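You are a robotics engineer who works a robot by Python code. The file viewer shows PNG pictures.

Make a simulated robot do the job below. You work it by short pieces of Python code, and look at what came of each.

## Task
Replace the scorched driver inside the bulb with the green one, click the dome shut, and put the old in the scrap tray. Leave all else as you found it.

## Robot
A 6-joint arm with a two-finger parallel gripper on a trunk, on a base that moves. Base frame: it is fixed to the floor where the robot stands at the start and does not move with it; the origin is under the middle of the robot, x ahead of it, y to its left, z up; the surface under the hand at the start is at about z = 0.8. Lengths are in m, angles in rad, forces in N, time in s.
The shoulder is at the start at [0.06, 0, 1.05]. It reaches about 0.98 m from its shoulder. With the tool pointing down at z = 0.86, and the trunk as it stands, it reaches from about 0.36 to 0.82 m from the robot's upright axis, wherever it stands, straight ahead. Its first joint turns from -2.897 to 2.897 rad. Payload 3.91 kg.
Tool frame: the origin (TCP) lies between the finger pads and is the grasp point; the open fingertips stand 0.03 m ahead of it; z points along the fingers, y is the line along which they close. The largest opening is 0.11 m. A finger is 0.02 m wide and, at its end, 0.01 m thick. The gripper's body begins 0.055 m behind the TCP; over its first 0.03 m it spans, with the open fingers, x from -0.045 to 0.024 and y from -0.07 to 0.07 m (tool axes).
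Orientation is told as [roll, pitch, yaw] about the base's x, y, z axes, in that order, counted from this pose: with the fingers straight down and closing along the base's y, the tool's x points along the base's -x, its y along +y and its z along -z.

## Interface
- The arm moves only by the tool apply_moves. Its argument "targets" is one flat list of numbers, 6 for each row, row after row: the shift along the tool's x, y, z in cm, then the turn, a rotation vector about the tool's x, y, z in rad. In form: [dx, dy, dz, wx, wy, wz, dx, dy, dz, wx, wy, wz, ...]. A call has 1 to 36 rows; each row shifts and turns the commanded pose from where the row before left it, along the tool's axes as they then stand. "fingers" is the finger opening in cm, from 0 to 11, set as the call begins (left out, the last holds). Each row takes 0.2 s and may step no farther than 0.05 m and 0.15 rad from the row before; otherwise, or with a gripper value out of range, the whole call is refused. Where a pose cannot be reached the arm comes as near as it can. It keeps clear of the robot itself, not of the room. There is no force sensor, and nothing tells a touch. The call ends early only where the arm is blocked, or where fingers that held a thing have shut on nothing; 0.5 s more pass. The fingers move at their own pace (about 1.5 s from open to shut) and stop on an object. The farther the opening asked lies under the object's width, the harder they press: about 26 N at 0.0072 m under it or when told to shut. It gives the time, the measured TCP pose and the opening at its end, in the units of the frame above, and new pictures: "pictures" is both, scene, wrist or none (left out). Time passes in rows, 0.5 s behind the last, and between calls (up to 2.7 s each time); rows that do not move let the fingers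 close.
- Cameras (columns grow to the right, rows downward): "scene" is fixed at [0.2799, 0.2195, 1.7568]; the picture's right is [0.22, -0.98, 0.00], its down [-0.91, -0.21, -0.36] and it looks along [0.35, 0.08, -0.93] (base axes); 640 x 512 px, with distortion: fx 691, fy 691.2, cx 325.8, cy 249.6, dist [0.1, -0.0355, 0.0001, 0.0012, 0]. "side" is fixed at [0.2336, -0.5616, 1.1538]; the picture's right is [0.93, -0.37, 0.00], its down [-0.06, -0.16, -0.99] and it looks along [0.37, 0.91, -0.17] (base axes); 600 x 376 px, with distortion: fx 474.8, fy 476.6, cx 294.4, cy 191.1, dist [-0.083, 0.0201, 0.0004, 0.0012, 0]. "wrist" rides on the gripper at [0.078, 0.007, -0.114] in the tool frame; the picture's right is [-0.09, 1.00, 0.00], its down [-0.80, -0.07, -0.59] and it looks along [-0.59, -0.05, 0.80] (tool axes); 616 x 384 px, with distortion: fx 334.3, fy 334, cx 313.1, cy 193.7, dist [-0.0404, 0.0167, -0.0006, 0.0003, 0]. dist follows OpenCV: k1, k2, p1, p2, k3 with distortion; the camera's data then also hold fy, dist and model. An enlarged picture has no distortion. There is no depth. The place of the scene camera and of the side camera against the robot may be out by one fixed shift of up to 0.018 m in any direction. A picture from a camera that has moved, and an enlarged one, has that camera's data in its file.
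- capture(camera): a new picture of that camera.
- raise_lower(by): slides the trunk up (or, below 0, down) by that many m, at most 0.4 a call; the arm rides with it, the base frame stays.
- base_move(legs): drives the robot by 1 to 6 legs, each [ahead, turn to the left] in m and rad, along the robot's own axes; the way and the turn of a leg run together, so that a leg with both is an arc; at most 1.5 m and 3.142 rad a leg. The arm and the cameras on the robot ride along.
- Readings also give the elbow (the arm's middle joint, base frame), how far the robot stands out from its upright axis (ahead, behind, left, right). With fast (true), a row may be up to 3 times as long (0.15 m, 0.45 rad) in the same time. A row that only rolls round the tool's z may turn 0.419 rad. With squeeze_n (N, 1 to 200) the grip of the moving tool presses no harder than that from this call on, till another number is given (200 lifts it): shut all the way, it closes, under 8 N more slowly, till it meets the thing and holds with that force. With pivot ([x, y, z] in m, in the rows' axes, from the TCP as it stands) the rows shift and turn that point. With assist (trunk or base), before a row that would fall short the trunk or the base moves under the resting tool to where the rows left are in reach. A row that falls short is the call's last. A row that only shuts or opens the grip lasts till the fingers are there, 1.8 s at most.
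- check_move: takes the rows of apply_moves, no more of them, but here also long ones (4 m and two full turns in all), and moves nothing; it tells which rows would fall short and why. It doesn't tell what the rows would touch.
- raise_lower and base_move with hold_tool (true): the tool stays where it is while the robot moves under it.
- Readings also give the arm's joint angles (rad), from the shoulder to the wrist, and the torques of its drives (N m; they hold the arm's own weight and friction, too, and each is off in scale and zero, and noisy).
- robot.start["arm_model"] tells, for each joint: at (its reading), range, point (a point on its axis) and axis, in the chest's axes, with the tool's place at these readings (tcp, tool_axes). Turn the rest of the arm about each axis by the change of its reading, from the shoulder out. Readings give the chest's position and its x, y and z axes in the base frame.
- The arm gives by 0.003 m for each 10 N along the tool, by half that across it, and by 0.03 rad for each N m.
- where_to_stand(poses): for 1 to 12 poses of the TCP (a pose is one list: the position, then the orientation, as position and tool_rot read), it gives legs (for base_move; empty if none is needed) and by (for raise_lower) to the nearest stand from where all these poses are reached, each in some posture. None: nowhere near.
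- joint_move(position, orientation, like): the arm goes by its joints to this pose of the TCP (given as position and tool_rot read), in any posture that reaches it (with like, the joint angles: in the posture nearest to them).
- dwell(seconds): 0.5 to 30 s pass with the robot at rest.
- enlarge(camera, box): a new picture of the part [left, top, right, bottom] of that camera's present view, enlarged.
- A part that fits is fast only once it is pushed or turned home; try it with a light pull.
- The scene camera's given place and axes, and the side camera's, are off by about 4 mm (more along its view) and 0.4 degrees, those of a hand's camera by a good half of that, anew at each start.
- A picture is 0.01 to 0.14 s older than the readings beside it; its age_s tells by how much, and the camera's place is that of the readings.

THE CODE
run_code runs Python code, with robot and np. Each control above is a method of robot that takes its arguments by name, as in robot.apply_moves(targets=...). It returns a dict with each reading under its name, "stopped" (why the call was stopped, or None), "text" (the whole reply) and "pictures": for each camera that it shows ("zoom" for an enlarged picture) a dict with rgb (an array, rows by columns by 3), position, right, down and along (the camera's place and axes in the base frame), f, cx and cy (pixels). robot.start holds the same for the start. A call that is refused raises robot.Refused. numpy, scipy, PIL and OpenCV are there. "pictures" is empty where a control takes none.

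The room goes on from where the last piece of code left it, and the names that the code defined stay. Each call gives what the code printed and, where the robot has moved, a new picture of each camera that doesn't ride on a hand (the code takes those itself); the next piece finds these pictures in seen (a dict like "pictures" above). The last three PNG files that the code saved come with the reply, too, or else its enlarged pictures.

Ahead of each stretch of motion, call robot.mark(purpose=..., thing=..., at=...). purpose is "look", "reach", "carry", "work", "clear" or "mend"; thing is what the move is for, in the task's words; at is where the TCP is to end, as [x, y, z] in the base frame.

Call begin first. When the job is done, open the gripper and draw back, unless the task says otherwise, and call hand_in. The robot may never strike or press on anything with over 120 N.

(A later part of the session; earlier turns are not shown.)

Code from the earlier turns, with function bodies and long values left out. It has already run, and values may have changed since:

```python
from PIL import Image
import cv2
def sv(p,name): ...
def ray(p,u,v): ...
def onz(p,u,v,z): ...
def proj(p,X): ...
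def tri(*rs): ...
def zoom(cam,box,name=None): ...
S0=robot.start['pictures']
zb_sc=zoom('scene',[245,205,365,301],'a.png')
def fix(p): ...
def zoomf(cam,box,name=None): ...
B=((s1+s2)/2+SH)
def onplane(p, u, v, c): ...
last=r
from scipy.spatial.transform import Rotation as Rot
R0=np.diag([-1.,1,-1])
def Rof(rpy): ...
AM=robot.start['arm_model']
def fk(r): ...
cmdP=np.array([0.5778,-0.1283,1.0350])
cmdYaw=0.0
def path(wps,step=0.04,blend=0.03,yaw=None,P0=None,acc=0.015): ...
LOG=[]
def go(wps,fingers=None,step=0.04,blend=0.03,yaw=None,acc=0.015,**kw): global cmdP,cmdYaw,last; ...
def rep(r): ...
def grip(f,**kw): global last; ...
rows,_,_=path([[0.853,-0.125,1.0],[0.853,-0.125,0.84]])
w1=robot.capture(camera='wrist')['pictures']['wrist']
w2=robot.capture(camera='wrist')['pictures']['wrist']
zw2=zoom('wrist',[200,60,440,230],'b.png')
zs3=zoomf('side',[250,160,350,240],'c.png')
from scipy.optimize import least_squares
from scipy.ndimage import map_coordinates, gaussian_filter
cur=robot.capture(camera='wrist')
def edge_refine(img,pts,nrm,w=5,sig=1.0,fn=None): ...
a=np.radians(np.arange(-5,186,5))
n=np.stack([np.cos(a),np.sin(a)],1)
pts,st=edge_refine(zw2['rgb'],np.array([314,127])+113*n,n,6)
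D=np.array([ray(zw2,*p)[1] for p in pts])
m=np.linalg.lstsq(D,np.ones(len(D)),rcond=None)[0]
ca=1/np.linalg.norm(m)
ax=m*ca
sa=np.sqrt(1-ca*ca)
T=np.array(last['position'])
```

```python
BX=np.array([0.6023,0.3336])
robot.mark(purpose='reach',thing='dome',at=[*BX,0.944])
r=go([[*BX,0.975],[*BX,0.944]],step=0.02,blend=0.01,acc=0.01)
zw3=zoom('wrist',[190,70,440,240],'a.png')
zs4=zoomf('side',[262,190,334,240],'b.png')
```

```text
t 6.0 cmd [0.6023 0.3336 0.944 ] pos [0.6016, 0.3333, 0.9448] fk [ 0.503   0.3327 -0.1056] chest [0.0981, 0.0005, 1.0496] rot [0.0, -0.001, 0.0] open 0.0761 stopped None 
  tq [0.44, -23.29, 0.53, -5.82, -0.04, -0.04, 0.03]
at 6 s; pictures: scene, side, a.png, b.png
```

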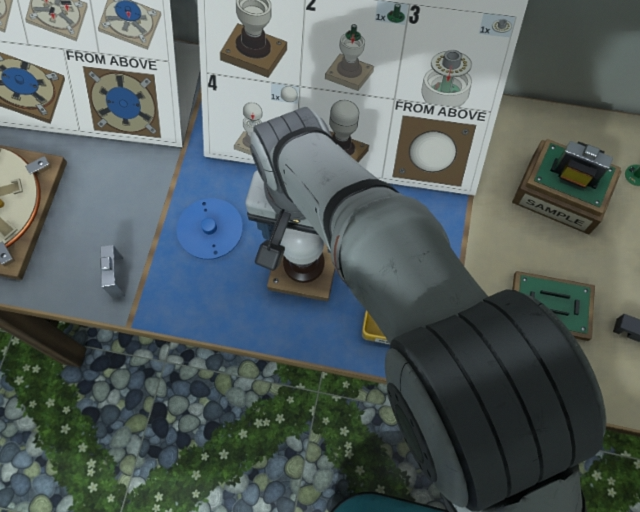

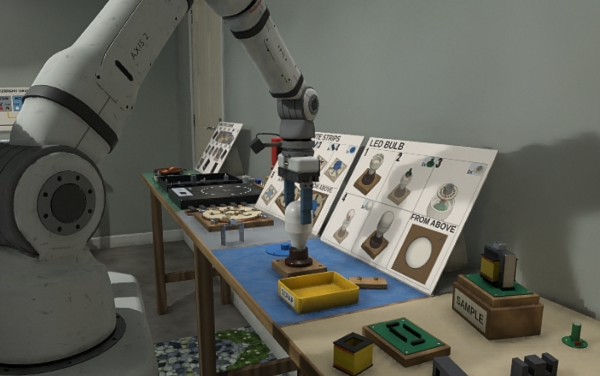

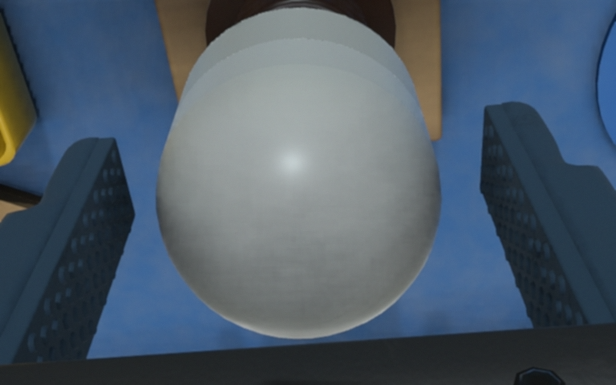

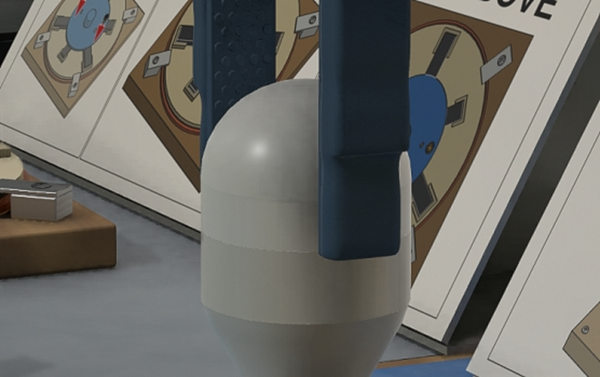

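```python
def sphere(p,c,rad,R=0.0287,a0=-5,a1=186):
    a=np.radians(np.arange(a0,a1,5)); n=np.stack([np.cos(a),np.sin(a)],1)
    pts,st=edge_refine(p['rgb'],np.array(c)+rad*n,n,6)
    D=np.array([ray(p,*q)[1] for q in pts])
    m=np.linalg.lstsq(D,np.ones(len(D)),rcond=None)[0]; ca=1/np.linalg.norm(m); ax=m*ca; sa=np.sqrt(1-ca*ca)
    return p['position']+ax*R/sa, np.std(np.arccos(D@ax))*p['f']
W0=S0['wrist']; Rs=Rof(robot.start['tool_rot'])
def rel(p):
    # wrist picture in a frame at the TCP with base-like axes (tool straight down, yaw 0)
    q=dict(p); q['position']=R0@np.array([0.078,0.007,-0.114])
    for k in('right','down','along'): q[k]=R0@Rs.T@np.array(W0[k])
    return q
print(sphere(rel(zw2),(314,127),113)); print(sphere(rel(zw3),(298,196),142))
print([onz(rel(zw2),*uv,-0.03) for uv in [(104,161),(123,238),(473,129),(469,208)]])
print([onz(rel(zw3),*uv,-0.03) for uv in [(115,139),(135,216),(484,107),(480,188)]])
for uv in [(201,100),(276,50),(319,240),(400,240),(201,190),(411,260)]:
    print(uv,onplane(zs4,*uv,B))
T=np.array([B[0],B[1],0.944])
print(proj(zs4,[T+[dx,sg*dy,-0.03] for sg in (1,-1) for dx in(-.01,.01) for dy in (.038,.048)]).round(1).tolist())
```

```text
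(array([-0.    ,  0.0056, -0.0668]), np.float64(0.27578204231037806))
(array([-0.0009, -0.0007, -0.0195]), np.float64(0.4581019211736603))
[array([-0.0125, -0.0382, -0.03  ]), array([ 0.0064, -0.0384, -0.03  ]), array([-0.0129,  0.0384, -0.03  ]), array([ 0.0055,  0.0385, -0.03  ])]
[array([-0.0123, -0.0383, -0.03  ]), array([ 0.0066, -0.0383, -0.03  ]), array([-0.0127,  0.0383, -0.03  ]), array([ 0.0062,  0.0384, -0.03  ])]
(201, 100) (-0.0287, 0.9466)
(276, 50) (-0.0082, 0.9605)
(319, 240) (0.0035, 0.9075)
(400, 240) (0.0257, 0.9076)
(201, 190) (-0.0288, 0.9215)
(411, 260) (0.0288, 0.9019)
[[222.4, 191.2], [209.8, 184.0], [288.0, 185.4], [274.9, 178.3], [326.1, 250.9], [340.9, 259.4], [395.7, 244.2], [411.1, 252.6]]
at 6 s; pictures: none, as the robot has not moved
```

```python
BX=np.array([0.6043,0.3331])
robot.mark(purpose='reach',thing='dome',at=[*BX,0.944])
def go_grip(P,f,nz=5,**kw):
    global cmdP,last
    rows,Pn,_=path([P]); rows+= [0]*6*nz
    r=robot.apply_moves(targets=rows,fingers=f,**kw); cmdP=Pn.copy(); last=r; rep(r); return r
r=go_grip([*BX,0.944],0,nz=4)
zw4=zoom('wrist',[190,70,440,240],'a.png')
zs5=zoomf('side',[262,190,334,240],'b.png')
print(sphere(rel(zw4),(298,192),142,a0=30,a1=150))
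```

```text
t 7.1 cmd [0.6043 0.3331 0.944 ] pos [0.6052, 0.3324, 0.9427] fk [ 0.5055  0.3325 -0.1057] chest [0.0981, 0.0004, 1.0496] rot [-0.002, 0.001, 0.0] open 0.0569 stopped None 
  tq [0.71, -22.84, 0.7, -6.66, -0.04, -0.08, -0.05]
(array([-0.0039,  0.0002, -0.0187]), np.float64(0.41988310190339556))
at 7 s; pictures: scene, side, a.png, b.png
```

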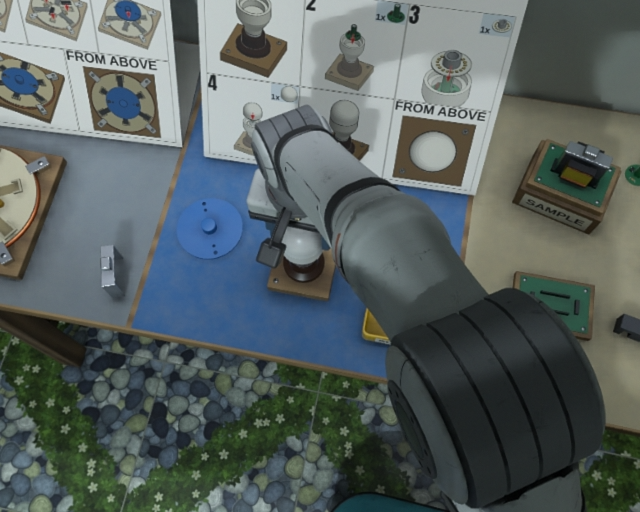

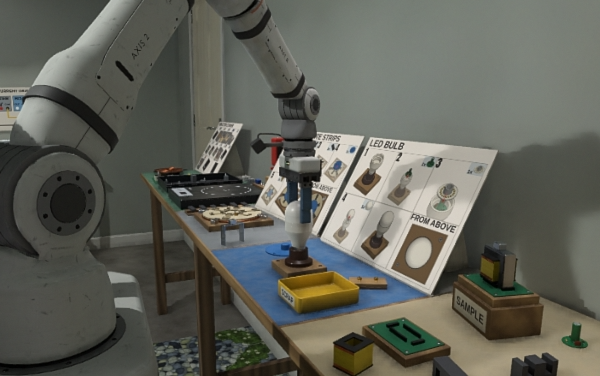

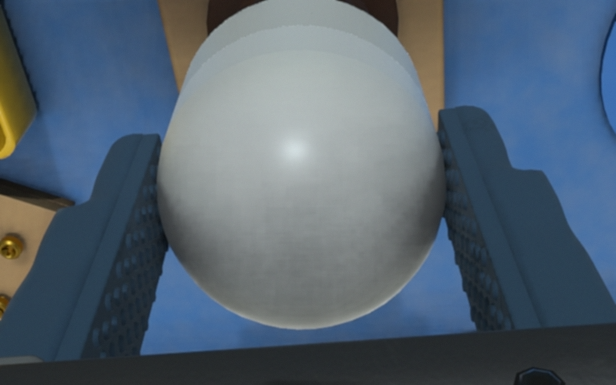

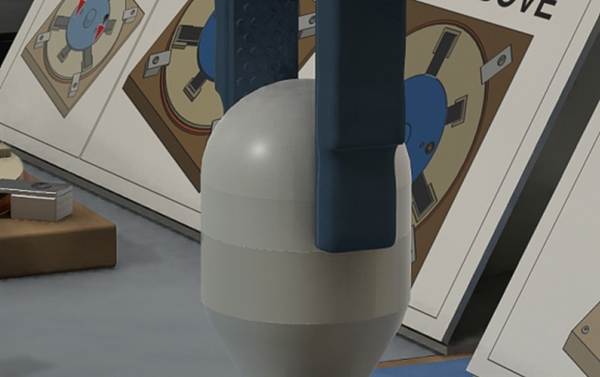

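```python
def zrows(dzs,**kw):
    global cmdP,last
    rows=[]
    for d in dzs: rows+=[0,0,-d*100,0,0,0]
    r=robot.apply_moves(targets=rows,**kw); cmdP=cmdP+[0,0,sum(dzs)]; last=r; rep(r); return r
robot.mark(purpose='work',thing='dome',at=[*BX,0.989])
r=zrows([.002,.003,.003,.004,.005,.008,.012,.008])
zw5=zoom('wrist',[190,70,440,240],'a.png')
zs6=zoomf('side',[250,170,346,240],'b.png')
```

```text
t 9.1 cmd [0.6043 0.3331 0.989 ] pos [0.6042, 0.3315, 0.9884] fk [ 0.5066  0.3319 -0.0608] chest [0.0981, 0.0005, 1.0496] rot [-0.002, 0.001, 0.0] open 0.0569 stopped None 
  tq [0.91, -22.31, 0.12, -6.69, 0.03, 0.04, -0.01]
at 9 s; pictures: scene, side, a.png, b.png
```

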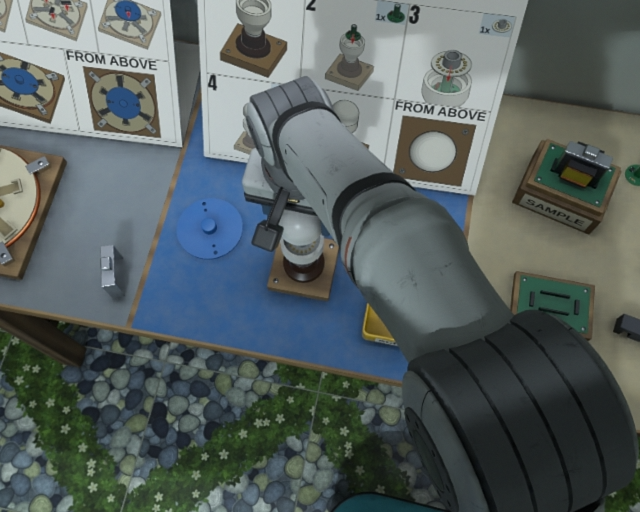

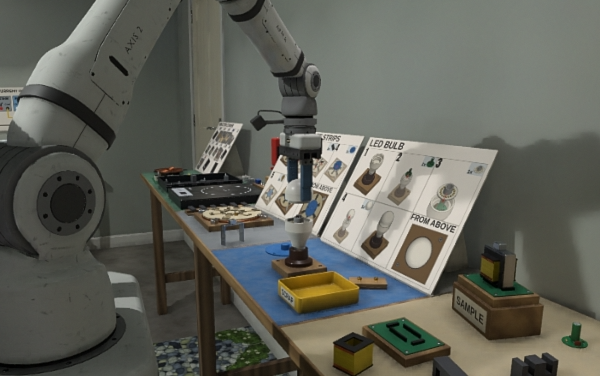

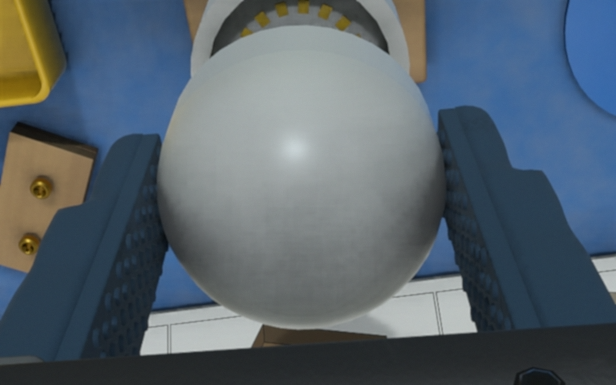

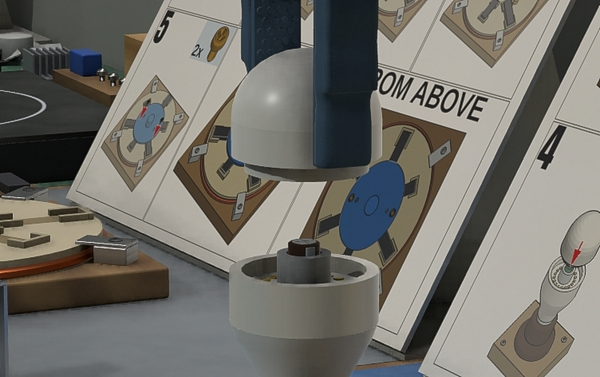

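```python
print(sphere(rel(zw5),(301,186),142,a0=30,a1=150),sphere(rel(zw4),(301,186),142,a0=30,a1=150))
zs7=zoomf('side',[275,178,323,208],'a.png')
zs8=zoomf('side',[274,208,322,238],'b.png')
zs9=zoomf('side',[262,245,334,290],'c.png')
```

```text
(array([-0.0051,  0.0001, -0.0176]), np.float64(1.7506783834085167)) (array([-0.003 ,  0.    , -0.0197]), np.float64(0.6264042288039989))
at 9 s; pictures: a.png, b.png, c.png
```

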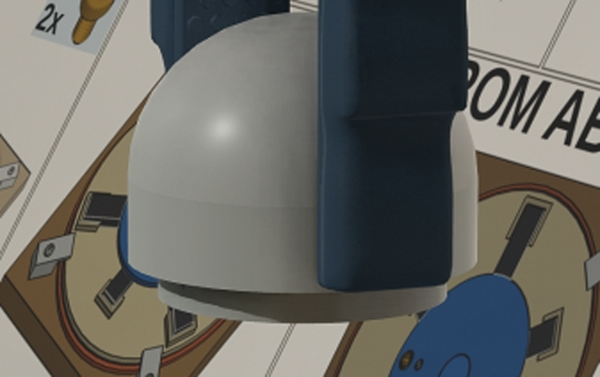

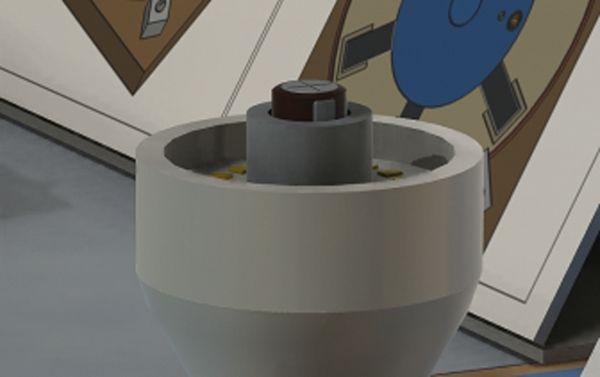

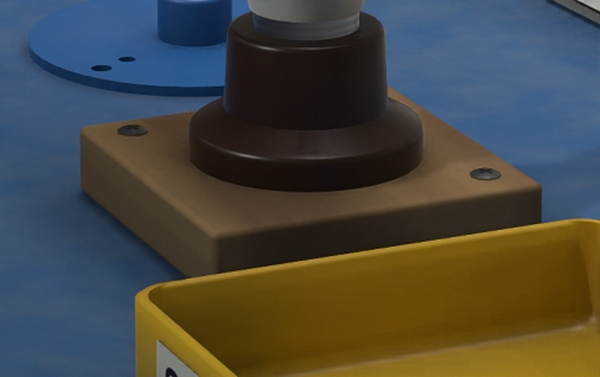

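```python
def front(r):
    F=B.copy(); F[:2]-=nB*r; return F
o=zs8['position']; nB=(B-o)[:2]; nB/=np.linalg.norm(nB)
print('dome L/R',onplane(zs7,129,245,B),onplane(zs7,477,245,B),'lip',onplane(zs7,158,290,B),onplane(zs7,447,290,B))
print('dome front',[onplane(zs7,303,v,front(r)) for v,r in((209,.0287),(293,.0287),(322,.0238))])
print('housing',onplane(zs8,136,155,B),onplane(zs8,484,155,B),'inner',onplane(zs8,164,152,B),onplane(zs8,455,152,B),'front',onplane(zs8,310,193,front(.0287)),onplane(zs8,310,185,front(.024)))
print('collar',onplane(zs8,246,112,B),onplane(zs8,372,112,B),onplane(zs8,310,127,front(.0104)))
print('cap',onplane(zs8,271,92,B),onplane(zs8,347,92,B),onplane(zs8,309,87,B))
print('led',onplane(zs8,222,175,front(-.009)),onplane(zs8,390,172,front(-.011)))
c,e=tri(ray(fix(zb_sc),119,433),ray(zs9,80,130));print(c,e,onplane(zs9,82,190,c))
# blue disc edge on the mat
zbl=zoomf('scene',[170,190,250,266],'a.png')
zbs=zoomf('side',[255,235,305,266],'b.png')
```

```text
dome L/R (-0.0278, 0.9584) (0.0293, 0.9585) lip (-0.0231, 0.9509) (0.0245, 0.951)
dome front [(0.0007, 0.9697), (0.0008, 0.9561), (0.0008, 0.9504)]
housing (-0.0288, 0.9106) (0.0287, 0.9108) inner (-0.0242, 0.9111) (0.0239, 0.9113) front (-0.0, 0.9113) (-0.0, 0.9115)
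collar (-0.0106, 0.918) (0.0102, 0.918) (-0.0, 0.9179)
cap (-0.0065, 0.9214) (0.0061, 0.9214) (-0.0002, 0.9222)
led (-0.0147, 0.9051) (0.0134, 0.9052)
[0.5537 0.3702 0.8171] [np.float64(0.0007308802514817685), np.float64(0.0007308802514816337)] (-0.0003, 0.8007)
at 9 s; pictures: a.png, b.png
```

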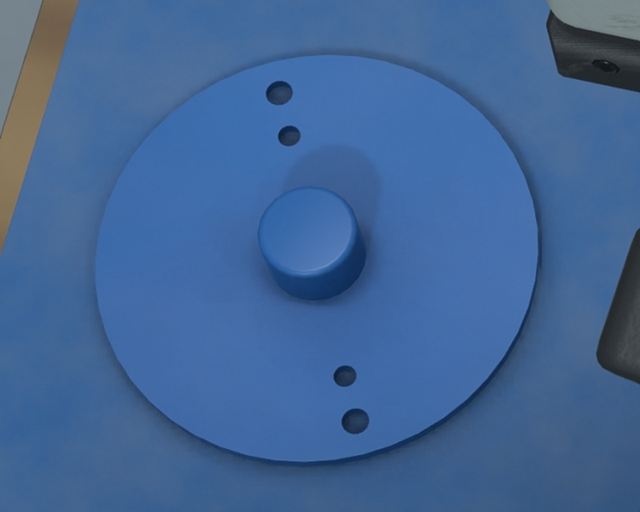

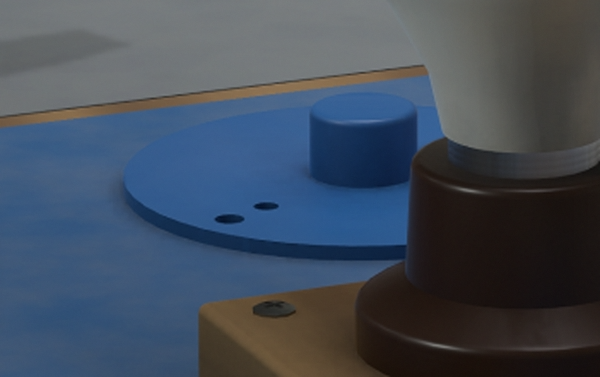

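```python
DP=np.array([0.528,0.493])
robot.mark(purpose='carry',thing='dome',at=[*DP,0.8397])
r=go([[*DP,0.975],[*DP,0.8397]],step=0.04,blend=0.08,acc=0.008)
zw6=zoom('wrist',[190,70,440,240],'a.png')
zs10=zoomf('side',[205,215,285,268],'b.png')
```

```text
t 11.9 cmd [0.528  0.493  0.8397] pos [0.5292, 0.4935, 0.8398] fk [ 0.4304  0.4937 -0.2104] chest [0.0981, 0.0006, 1.0496] rot [-0.002, -0.001, 0.0] open 0.0569 stopped None 
  tq [0.44, -27.7, 0.37, -5.73, 0.0, -0.13, -0.02]
at 12 s; pictures: scene, side, a.png, b.png
```

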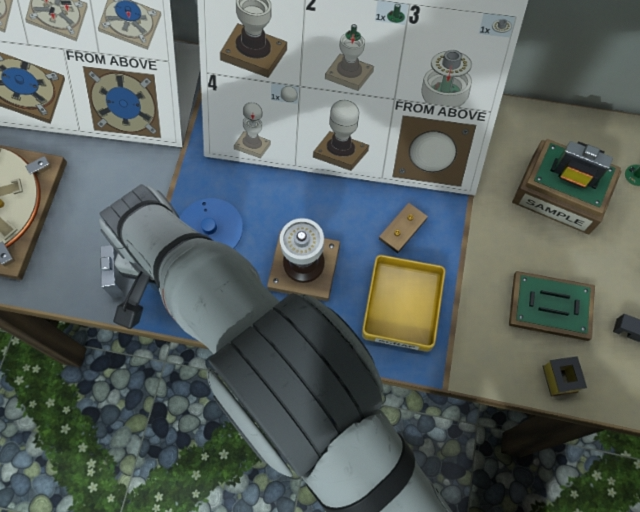

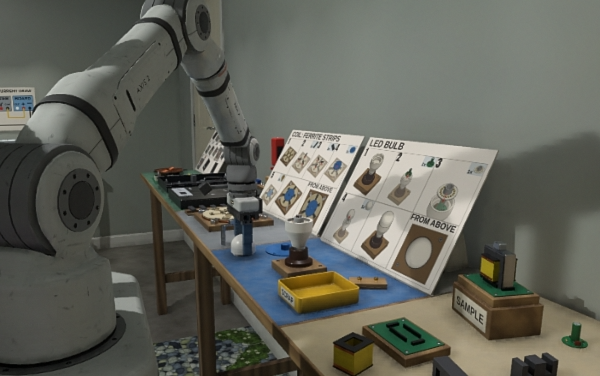

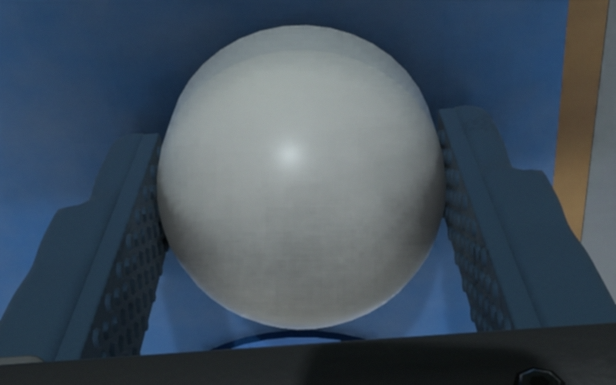

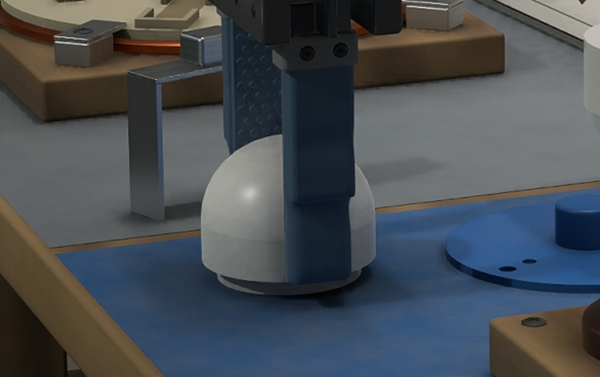

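```python
zo=zoomf('scene',[272,212,332,268],'a.png')
zs11=zoomf('side',[222,236,262,261],'b.png')
zs12=zoomf('side',[274,208,322,238],'c.png')
```

```text
at 12 s; pictures: a.png, b.png, c.png
```

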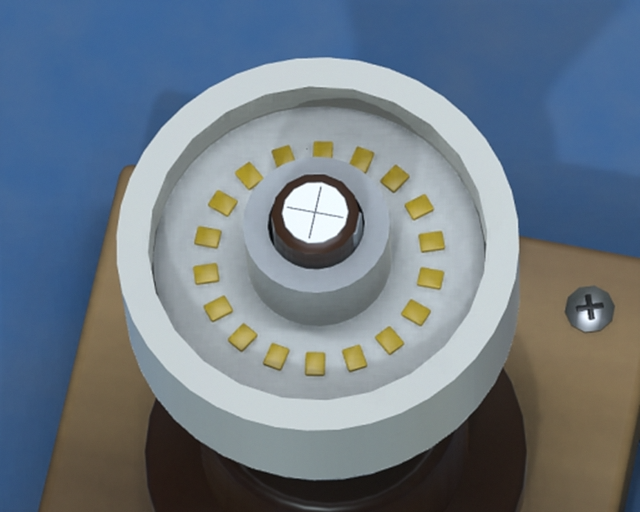

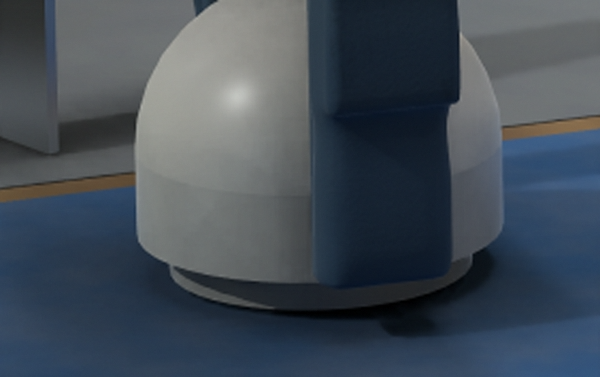

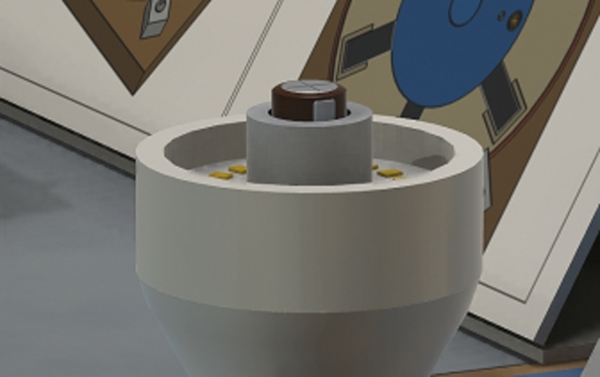

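```python
def release(f,wps,nz=2,dz=0.0,**kw):
    global cmdP,last
    rows=[0,0,-dz*100,0,0,0]+[0]*6*nz; cmdP=cmdP+[0,0,dz]
    rr,Pn,_=path(wps,**kw)
    r=robot.apply_moves(targets=rows+rr,fingers=f); cmdP=Pn.copy(); last=r; rep(r); return r
robot.mark(purpose='clear',thing='dome',at=[*DP,0.895])
r=release(7.2,[[*DP,0.895]],nz=2,dz=-0.001)
robot.mark(purpose='reach',thing='LED plate',at=[*BX,0.9425])
r=go([[*DP,0.985],[0.6038,0.3331,0.985],[0.6038,0.3331,0.958]],fingers=3.2,blend=[0.06,0.025],acc=0.012)
zw7=zoom('wrist',[240,70,400,190],'a.png')
zs13=zoomf('side',[268,196,332,236],'b.png')
```

```text
t 14.0 cmd [0.528 0.493 0.895] pos [0.5285, 0.4938, 0.8944] fk [ 0.4286  0.4933 -0.1546] chest [0.0981, 0.0005, 1.0496] rot [0.0, -0.001, 0.0] open 0.0719 stopped None 
  tq [0.41, -25.69, 0.61, -6.19, -0.02, 0.02, -0.01]
t 16.2 cmd [0.6038 0.3331 0.958 ] pos [0.6039, 0.3321, 0.9571] fk [ 0.5054  0.331  -0.0927] chest [0.0983, 0.0005, 1.0496] rot [0.0, 0.001, 0.0] open 0.0321 stopped None 
  tq [0.44, -22.65, 0.58, -6.58, -0.09, -0.08, -0.03]
at 16 s; pictures: scene, side, a.png, b.png
```

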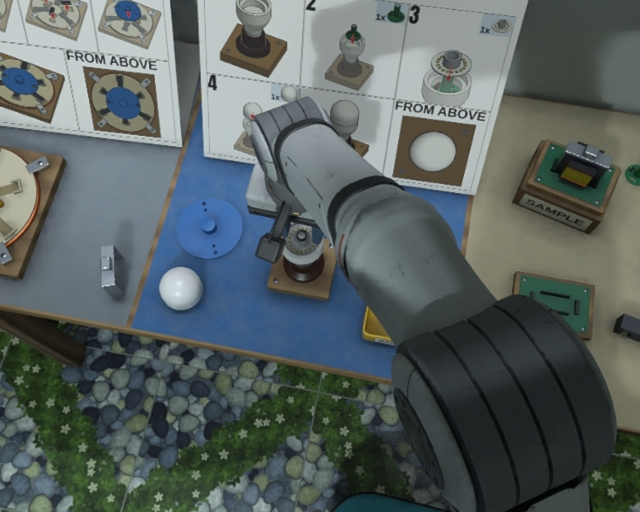

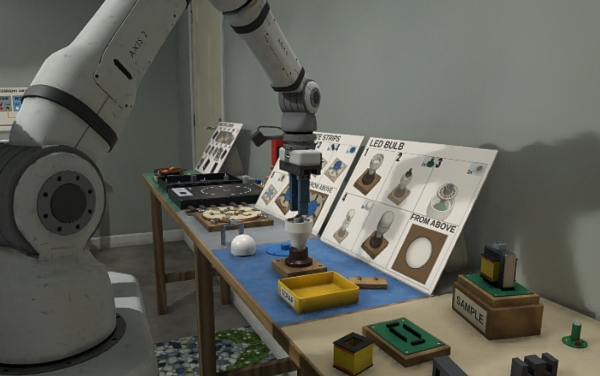

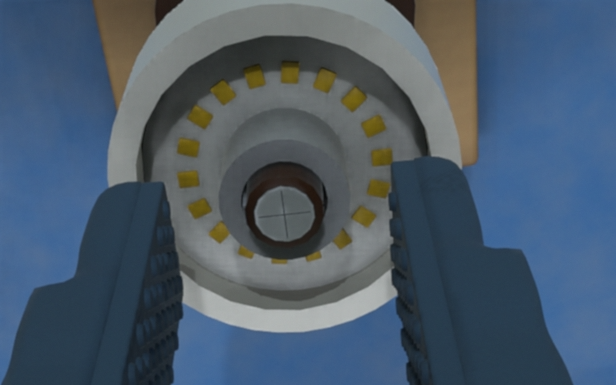

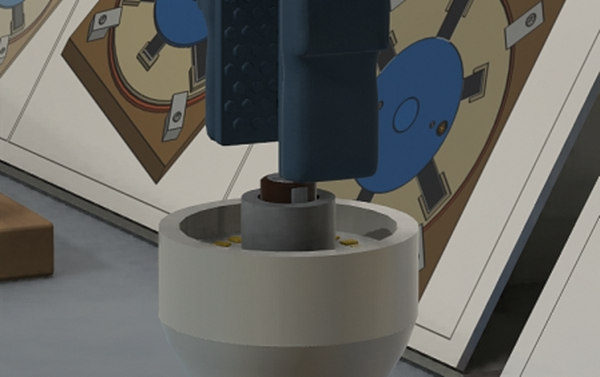

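```python
def circ(c,R,a): return np.array(c)[None]+R*np.stack([np.cos(a),np.sin(a),0*a],1)
def fitcirc(p,c0,R,arcs,free='xyz',w=5,it=3,show=None,fn=None):
    a=np.radians(np.concatenate([np.arange(a0,a1,3.) for a0,a1 in arcs])); c=np.array(c0,float)
    for k in range(it):
        q=proj(p,circ(c,R,a)); q2=proj(p,circ(c,R,a+.01)); t=q2-q; t/=np.linalg.norm(t,axis=1)[:,None]; n=np.stack([t[:,1],-t[:,0]],1)
        pts,st=edge_refine(p['rgb'],q,n,w if k==0 else max(2.5,w/2),fn=fn)
        o=np.array(p['position']); D=np.array([ray(p,*x)[1] for x in pts])
        def unpack(v):
            cc=c.copy();RR=R
            for ch,x in zip(free,v):
                if ch=='r':RR=x
                else: cc['xyz'.index(ch)]=x
            return cc,RR
        def f(v):
            cc,RR=unpack(v); X=o+D*((cc[2]-o[2])/D[:,2])[:,None]
            return (np.linalg.norm((X-cc)[:,:2],axis=1)-RR)*1000
        s=least_squares(f,[R if ch=='r' else c['xyz'.index(ch)] for ch in free],loss='soft_l1',f_scale=.1,x_scale=.001)
        c,R=unpack(s.x)
    if show is not None:
        for x in pts: cv2.circle(show,(int(round(x[0])),int(round(x[1]))),1,(255,0,0),-1)
        cv2.polylines(show,[(proj(p,circ(c,R,np.linspace(0,6.283,90)))*8).astype(np.int32)],True,(0,255,0),1,cv2.LINE_AA,3)
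    return c,round(float(R),5),round(float(np.median(np.abs(s.fun))),3)
p=rel(zw7); im=zw7['rgb'].copy()
print('cap top',onz(p,284,214,0.9222-0.958))
print('rim out',fitcirc(p,[-.003,.001,-.0467],.0287,[(-35,30),(115,255)],show=im,w=8))
print('rim out',fitcirc(p,[-.003,.001,-.0467],.0287,[(-35,30),(115,255)],free='xyr',w=8))
print('rim in',fitcirc(p,[-.003,.001,-.0467],.0241,[(-40,35),(115,255)],free='xyr',show=im,w=8))
print('collar',fitcirc(p,[-.003,.001,-.040],.0104,[(0,360)],free='xyr',show=im,w=6))
print([onz(p,*uv,-.03) for uv in [(164,183),(391,163),(181,277),(392,258)]])
Image.fromarray(im).save('a.png')
for uv in [(206,120),(279,160),(377,160),(159,230),(419,230)]:
    print(uv,onplane(zs13,*uv,B))
T=np.array([B[0],B[1],0.958])
print(proj(zs13,[T+[dx,sg*dy,-0.03] for sg in (1,-1) for dx in(-.01,.01) for dy in (.016,.026)]).round(1).tolist())
```

```text
cap top [-0.0031  0.0003 -0.0358]
rim out (array([-0.0035,  0.0003, -0.0459]), 0.0287, 0.038)
rim out (array([-0.0031,  0.0002, -0.0467]), 0.02884, 0.038)
rim in (array([-0.0031,  0.0003, -0.0467]), 0.02413, 0.036)
collar (array([-0.0032,  0.0003, -0.04  ]), 0.01042, 0.036)
[array([-0.0126, -0.0165, -0.03  ]), array([-0.0128,  0.0167, -0.03  ]), array([ 0.0033, -0.0164, -0.03  ]), array([ 0.0029,  0.0164, -0.03  ])]
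(206, 120) (-0.0183, 0.9352)
(279, 160) (-0.0023, 0.9262)
(377, 160) (0.0193, 0.9263)
(159, 230) (-0.0288, 0.9103)
(419, 230) (0.0287, 0.9105)
[[220.7, 141.3], [204.4, 132.5], [303.7, 134.2], [286.8, 125.5], [275.0, 170.6], [292.6, 180.1], [360.0, 163.1], [378.3, 172.5]]
at 16 s; pictures: a.png
```

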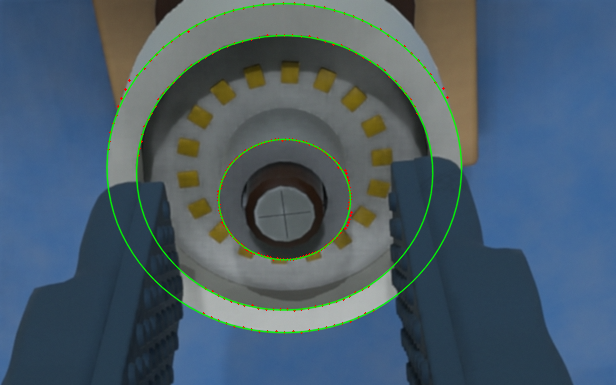

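```python
BX=np.array([0.6038,0.3332])
robot.mark(purpose='reach',thing='LED plate',at=[*BX,0.9428])
r=go([[*BX,0.9428]],step=0.008,acc=0.005)
zs14=zoomf('side',[274,206,322,236],'c.png')
r=grip(0)
zw8=zoom('wrist',[230,80,410,210],'a.png')
zs15=zoomf('side',[274,206,322,236],'b.png')
```

```text
t 17.2 cmd [0.6038 0.3332 0.9428] pos [0.6045, 0.3334, 0.9441] fk [ 0.5053  0.333  -0.107 ] chest [0.0982, 0.0006, 1.0496] rot [-0.002, 0.001, 0.0] open 0.0321 stopped None 
  tq [0.74, -22.42, 0.74, -6.23, -0.04, -0.11, -0.01]
t 17.9 cmd [0.6038 0.3332 0.9428] pos [0.6046, 0.3334, 0.9439] fk [ 0.506   0.3331 -0.1075] chest [0.0981, 0.0005, 1.0496] rot [-0.002, 0.001, 0.0] open 0.02 stopped None 
  tq [0.74, -22.76, 0.48, -5.8, 0.02, -0.04, -0.06]
at 18 s; pictures: scene, side, c.png, a.png, b.png
```

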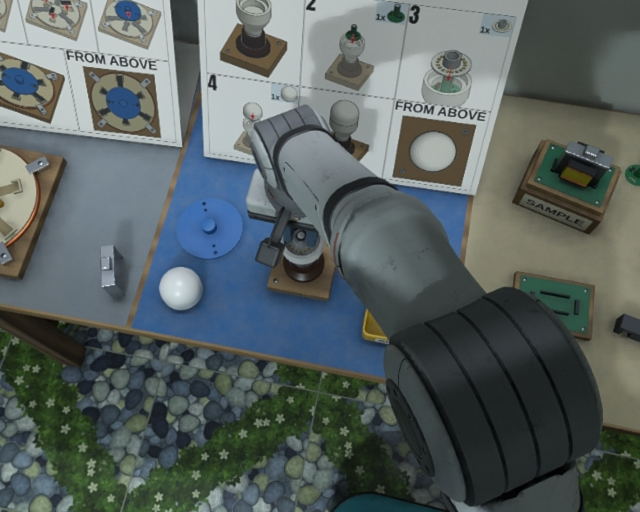

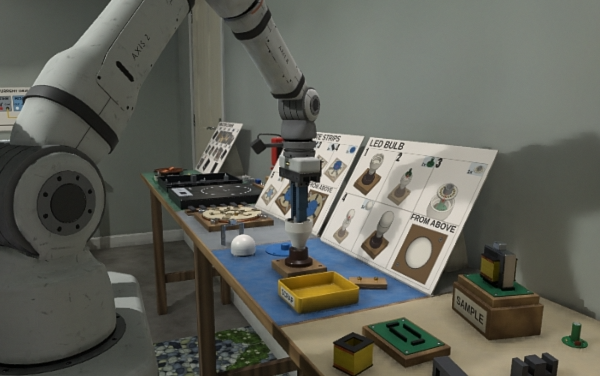

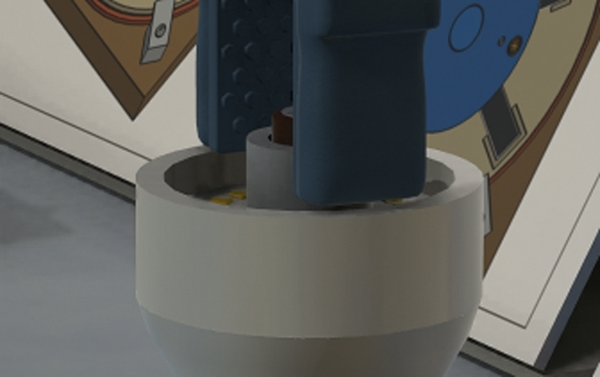

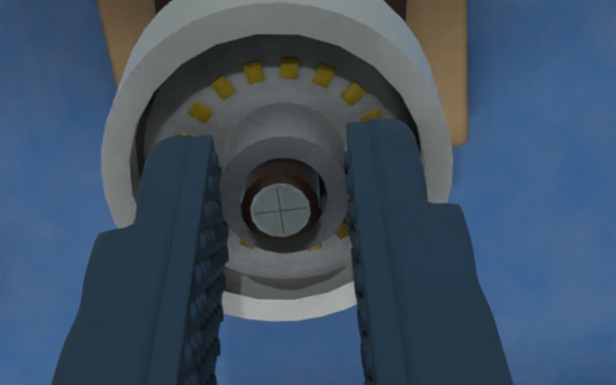

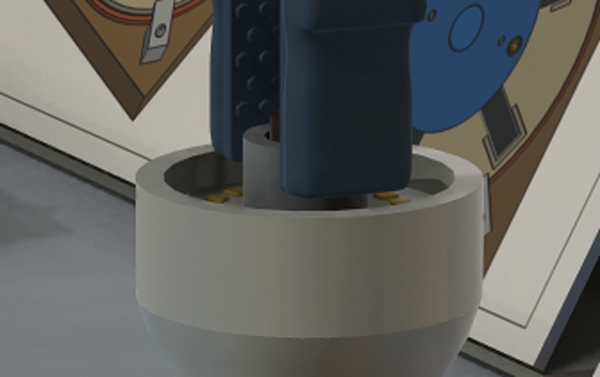

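```python
p=rel(zw8)
print('rim in',fitcirc(p,[-.0035,0,-.0315],.0241,[(-25,25),(115,245)],free='xyr',w=8))
print('rim out',fitcirc(p,[-.0035,0,-.0315],.0288,[(-20,20),(95,265)],free='xyr',w=8))
print('collar',fitcirc(p,[-.0035,0,-.0248],.0104,[(-50,50),(120,240)],free='xyr',w=6))
robot.mark(purpose='carry',thing='LED plate',at=[0.509,0.412,0.842])
r=zrows([.002,.003,.004,.006,.008,.010,.007])
zw9=zoom('wrist',[230,80,410,210],'a.png')
zs16=zoomf('side',[268,192,332,232],'b.png')
```

```text
rim in (array([-0.0036, -0.0012, -0.0315]), 0.02405, 0.048)
rim out (array([-0.0035, -0.0012, -0.0315]), 0.02875, 0.043)
collar (array([-0.0036, -0.    , -0.0248]), 0.01039, 0.053)
t 19.7 cmd [0.6038 0.3332 0.9828] pos [0.6039, 0.334, 0.9821] fk [ 0.505   0.3342 -0.0667] chest [0.0981, 0.0004, 1.0496] rot [0.0, -0.001, 0.0] open 0.02 stopped None 
  tq [0.59, -21.65, 0.2, -6.23, 0.01, -0.03, -0.09]
at 20 s; pictures: scene, side, a.png, b.png
```

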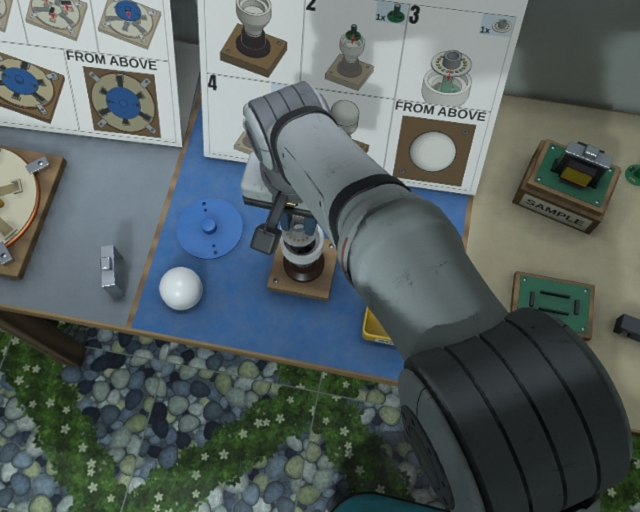

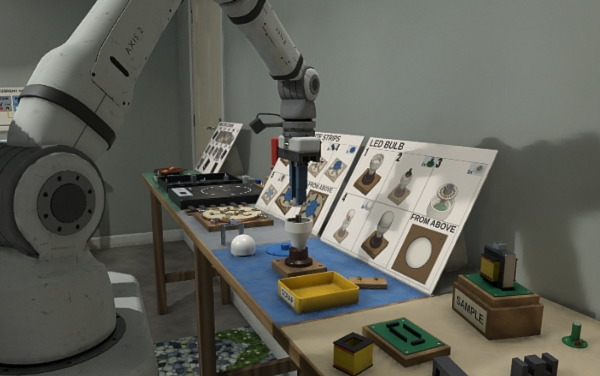

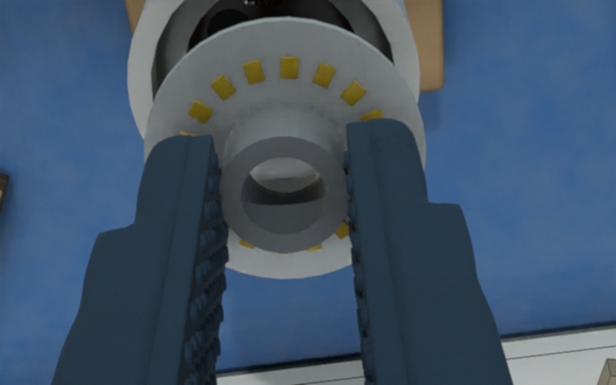

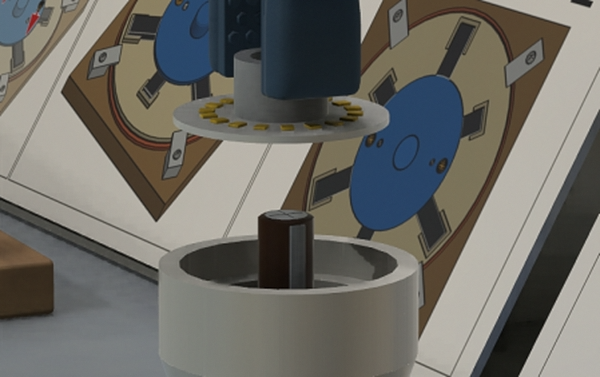

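```python
p=rel(zw9); im=zw9['rgb'].copy()
print('collar',fitcirc(p,[-.0036,0,-.0248],.0104,[(-50,50),(120,240)],free='xyr',w=6,show=im))
print('plate',fitcirc(p,[-.0036,0,-.0378],.0235,[(-25,25),(105,255)],free='xyr',w=8,show=im))
print('rim out',fitcirc(p,[-.0035,-.001,-.0715],.0288,[(75,120),(240,290)],free='xy',w=8,show=im))
Image.fromarray(im).save('a.png')
print(onplane(zs16,172,116,B),onplane(zs16,390,116,B),[onplane(zs16,281,v,front(.0237-.0015)) for v in (137,143)])
print('cap',onplane(zs16,258,218,B),onplane(zs16,314,218,B))
```

```text
collar (array([-0.0036, -0.    , -0.0248]), 0.01041, 0.045)
plate (array([-0.0038,  0.0002, -0.0378]), 0.02408, 0.103)
rim out (array([-0.0028, -0.0022, -0.0715]), 0.0288, 0.052)
(-0.0258, 0.9446) (0.0221, 0.9447) [(-0.0018, 0.9445), (-0.0018, 0.9432)]
cap (-0.0069, 0.9217) (0.0055, 0.9217)
at 20 s; pictures: a.png
```

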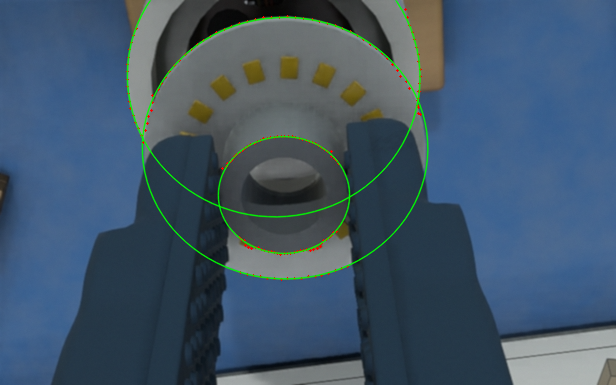

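```python
LP=np.array([0.509,0.412])
robot.mark(purpose='carry',thing='LED plate',at=[*LP,0.8402])
r=go([[*LP,0.978],[*LP,0.8402]],step=0.04,blend=0.055,acc=0.008)
zw10=zoom('wrist',[230,80,410,210],'a.png')
zs17=zoomf('side',[222,238,274,271],'b.png')
zo2=zoomf('scene',[272,212,332,268],'c.png')
print('collar',fitcirc(rel(zw10),[-.0036,0,-.0248],.0104,[(-50,50),(120,240)],free='xyr',w=6))
```

```text
t 22.3 cmd [0.509  0.412  0.8402] pos [0.5088, 0.4117, 0.8412] fk [ 0.4104  0.412  -0.2093] chest [0.098, 0.0004, 1.0496] rot [0.0, -0.001, 0.0] open 0.02 stopped None 
  tq [0.57, -24.9, 0.29, -4.78, 0.01, 0.05, -0.09]
collar (array([-0.0036, -0.0001, -0.0248]), 0.01043, 0.07)
at 22 s; pictures: scene, side, a.png, b.png, c.png
```

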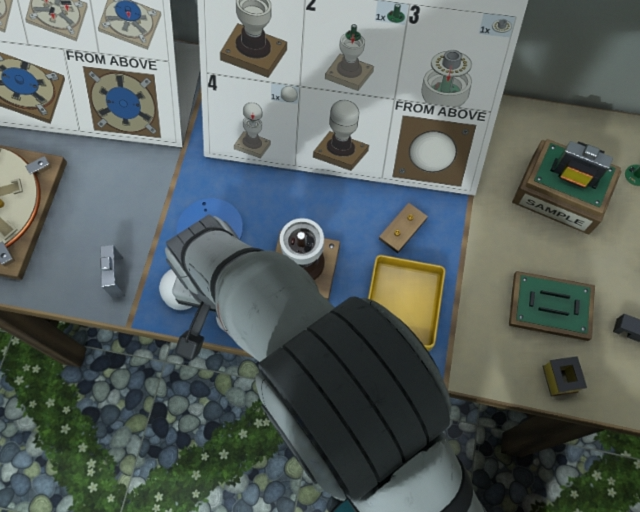

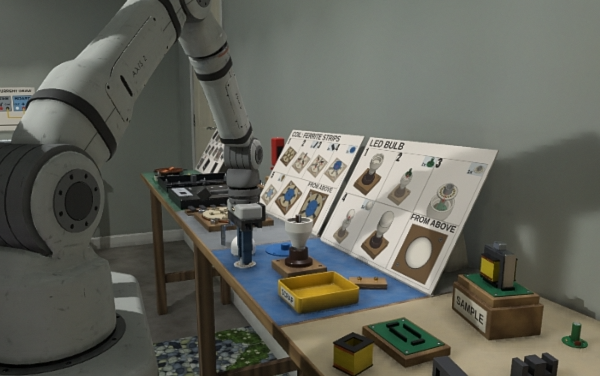

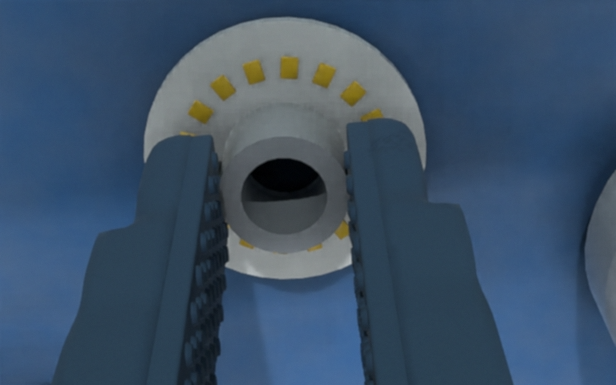

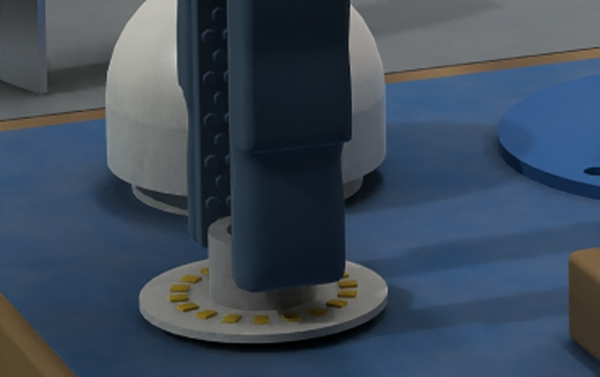

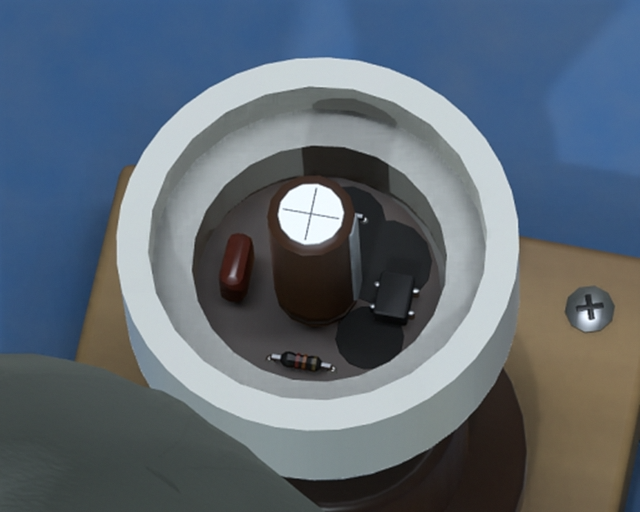

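```python
robot.mark(purpose='clear',thing='LED plate',at=[*LP,0.87])
r=release(3.0,[[*LP,0.865]],nz=2,dz=-0.0008)
robot.mark(purpose='reach',thing='scorched driver',at=[0.6036,0.3328,0.9428])
r=go([[*LP,0.982],[0.6036,0.3328,0.982],[0.6036,0.3328,0.9428]],blend=[0.055,0.022],acc=0.010)
zw11=zoom('wrist',[230,80,410,210],'a.png')
zs18=zoomf('side',[274,206,322,236],'b.png')
p=rel(zw11)
print('rim in',fitcirc(p,[-.0035,0,-.0315],.0241,[(-25,25),(115,245)],free='xyr',w=8))
```

```text
t 24.1 cmd [0.509 0.412 0.865] pos [0.5085, 0.4094, 0.8653] fk [ 0.4102  0.4101 -0.1841] chest [0.0982, 0.0006, 1.0496] rot [-0.002, 0.001, 0.0] open 0.03 stopped None 
  tq [0.83, -23.44, 0.56, -5.41, -0.08, 0.01, -0.02]
t 26.5 cmd [0.6036 0.3328 0.9428] pos [0.6045, 0.3307, 0.9428] fk [ 0.5057  0.3312 -0.1074] chest [0.0983, 0.0006, 1.0496] rot [-0.002, 0.001, 0.002] open 0.03 stopped None 
  tq [0.94, -23.37, 0.55, -5.92, -0.12, -0.04, -0.03]
rim in (array([-0.0032,  0.0007, -0.0315]), 0.02409, 0.04)
at 26 s; pictures: scene, side, a.png, b.png
```

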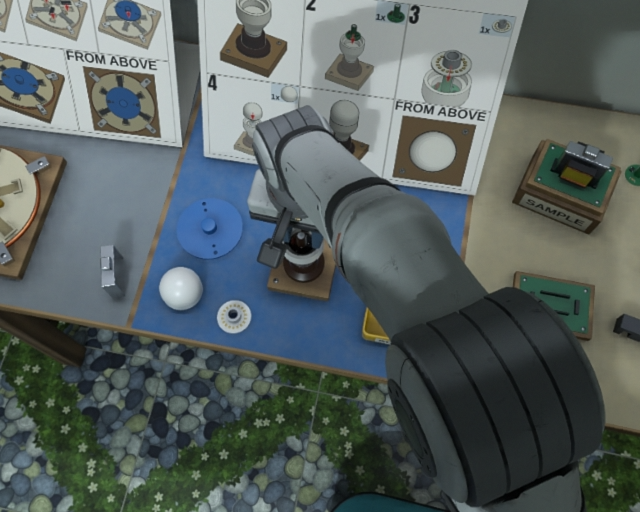

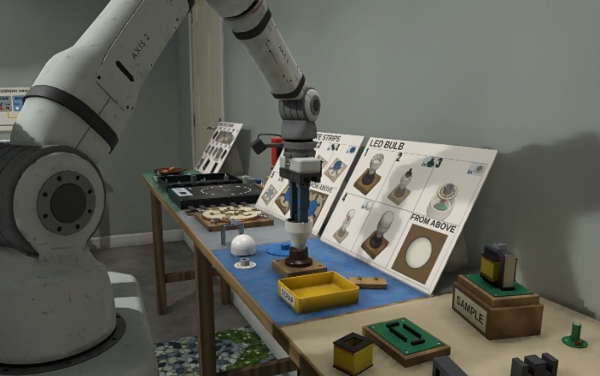

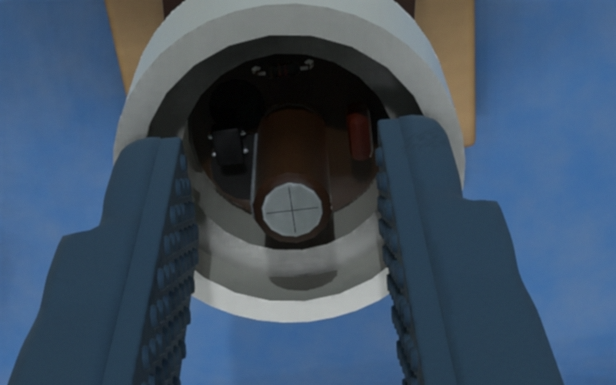

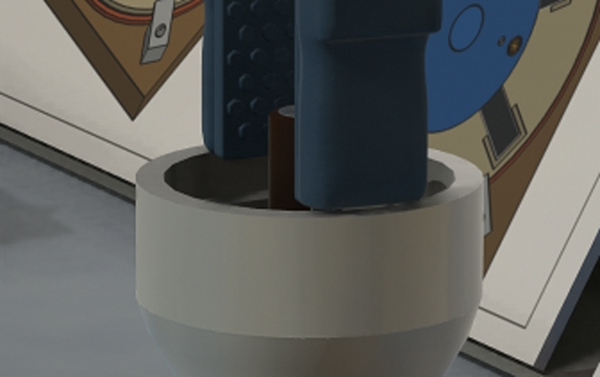

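```python
print('cap top',onz(p,292,209,0.9222-0.9428), 'ledge',fitcirc(p,[-.0032,0.0007,-.0395],.0185,[(-45,45)],free='r',w=8))
print('old red',onz(zo2,236,259,0.899)-onz(zo2,311,213,0.9222),'black',onz(zo2,395,294,0.896)-onz(zo2,311,213,0.9222))
print('old top (scene+side)',tri(ray(zo2,311,213),ray(zs16,286,214)), tri(ray(zo,316,212),ray(zs12,309,87)))
r=grip(0)
zw12=zoom('wrist',[230,80,410,210],'c.png')
robot.mark(purpose='carry',thing='scorched driver',at=[0.578,0.184,0.857])
r=zrows([.002,.003,.004,.006,.010,.014,.008])
zw13=zoom('wrist',[230,80,410,210],'a.png')
zs19=zoomf('side',[268,192,332,232],'b.png')
```

```text
cap top [-0.0036  0.0013 -0.0206] ledge (array([-0.0032,  0.0007, -0.0395]), 0.01831, 0.06)
old red [-0.0003  0.0118 -0.0232] black [ 0.0006 -0.0114 -0.0262]
old top (scene+side) (array([0.5987, 0.3285, 0.9226]), [np.float64(0.0003014894023253645), np.float64(0.0003014894023254696)]) (array([0.599 , 0.3279, 0.9223]), [np.float64(0.00034785694087624287), np.float64(0.00034785694087612117)])
t 27.2 cmd [0.6036 0.3328 0.9428] pos [0.6042, 0.3316, 0.9426] fk [ 0.5053  0.3309 -0.1069] chest [0.0983, 0.0005, 1.0496] rot [0.0, -0.001, 0.002] open 0.0109 stopped None 
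  tq [0.84, -22.61, 0.42, -5.2, 0.0, 0.28, 0.03]
t 29.0 cmd [0.6036 0.3328 0.9898] pos [0.6043, 0.3313, 0.9895] fk [ 0.5043  0.3316 -0.0603] chest [0.0981, 0.0005, 1.0496] rot [-0.002, 0.001, 0.002] open 0.0109 stopped None 
  tq [0.37, -21.98, 0.3, -6.28, -0.09, -0.12, -0.02]
at 29 s; pictures: scene, side, c.png, a.png, b.png
```

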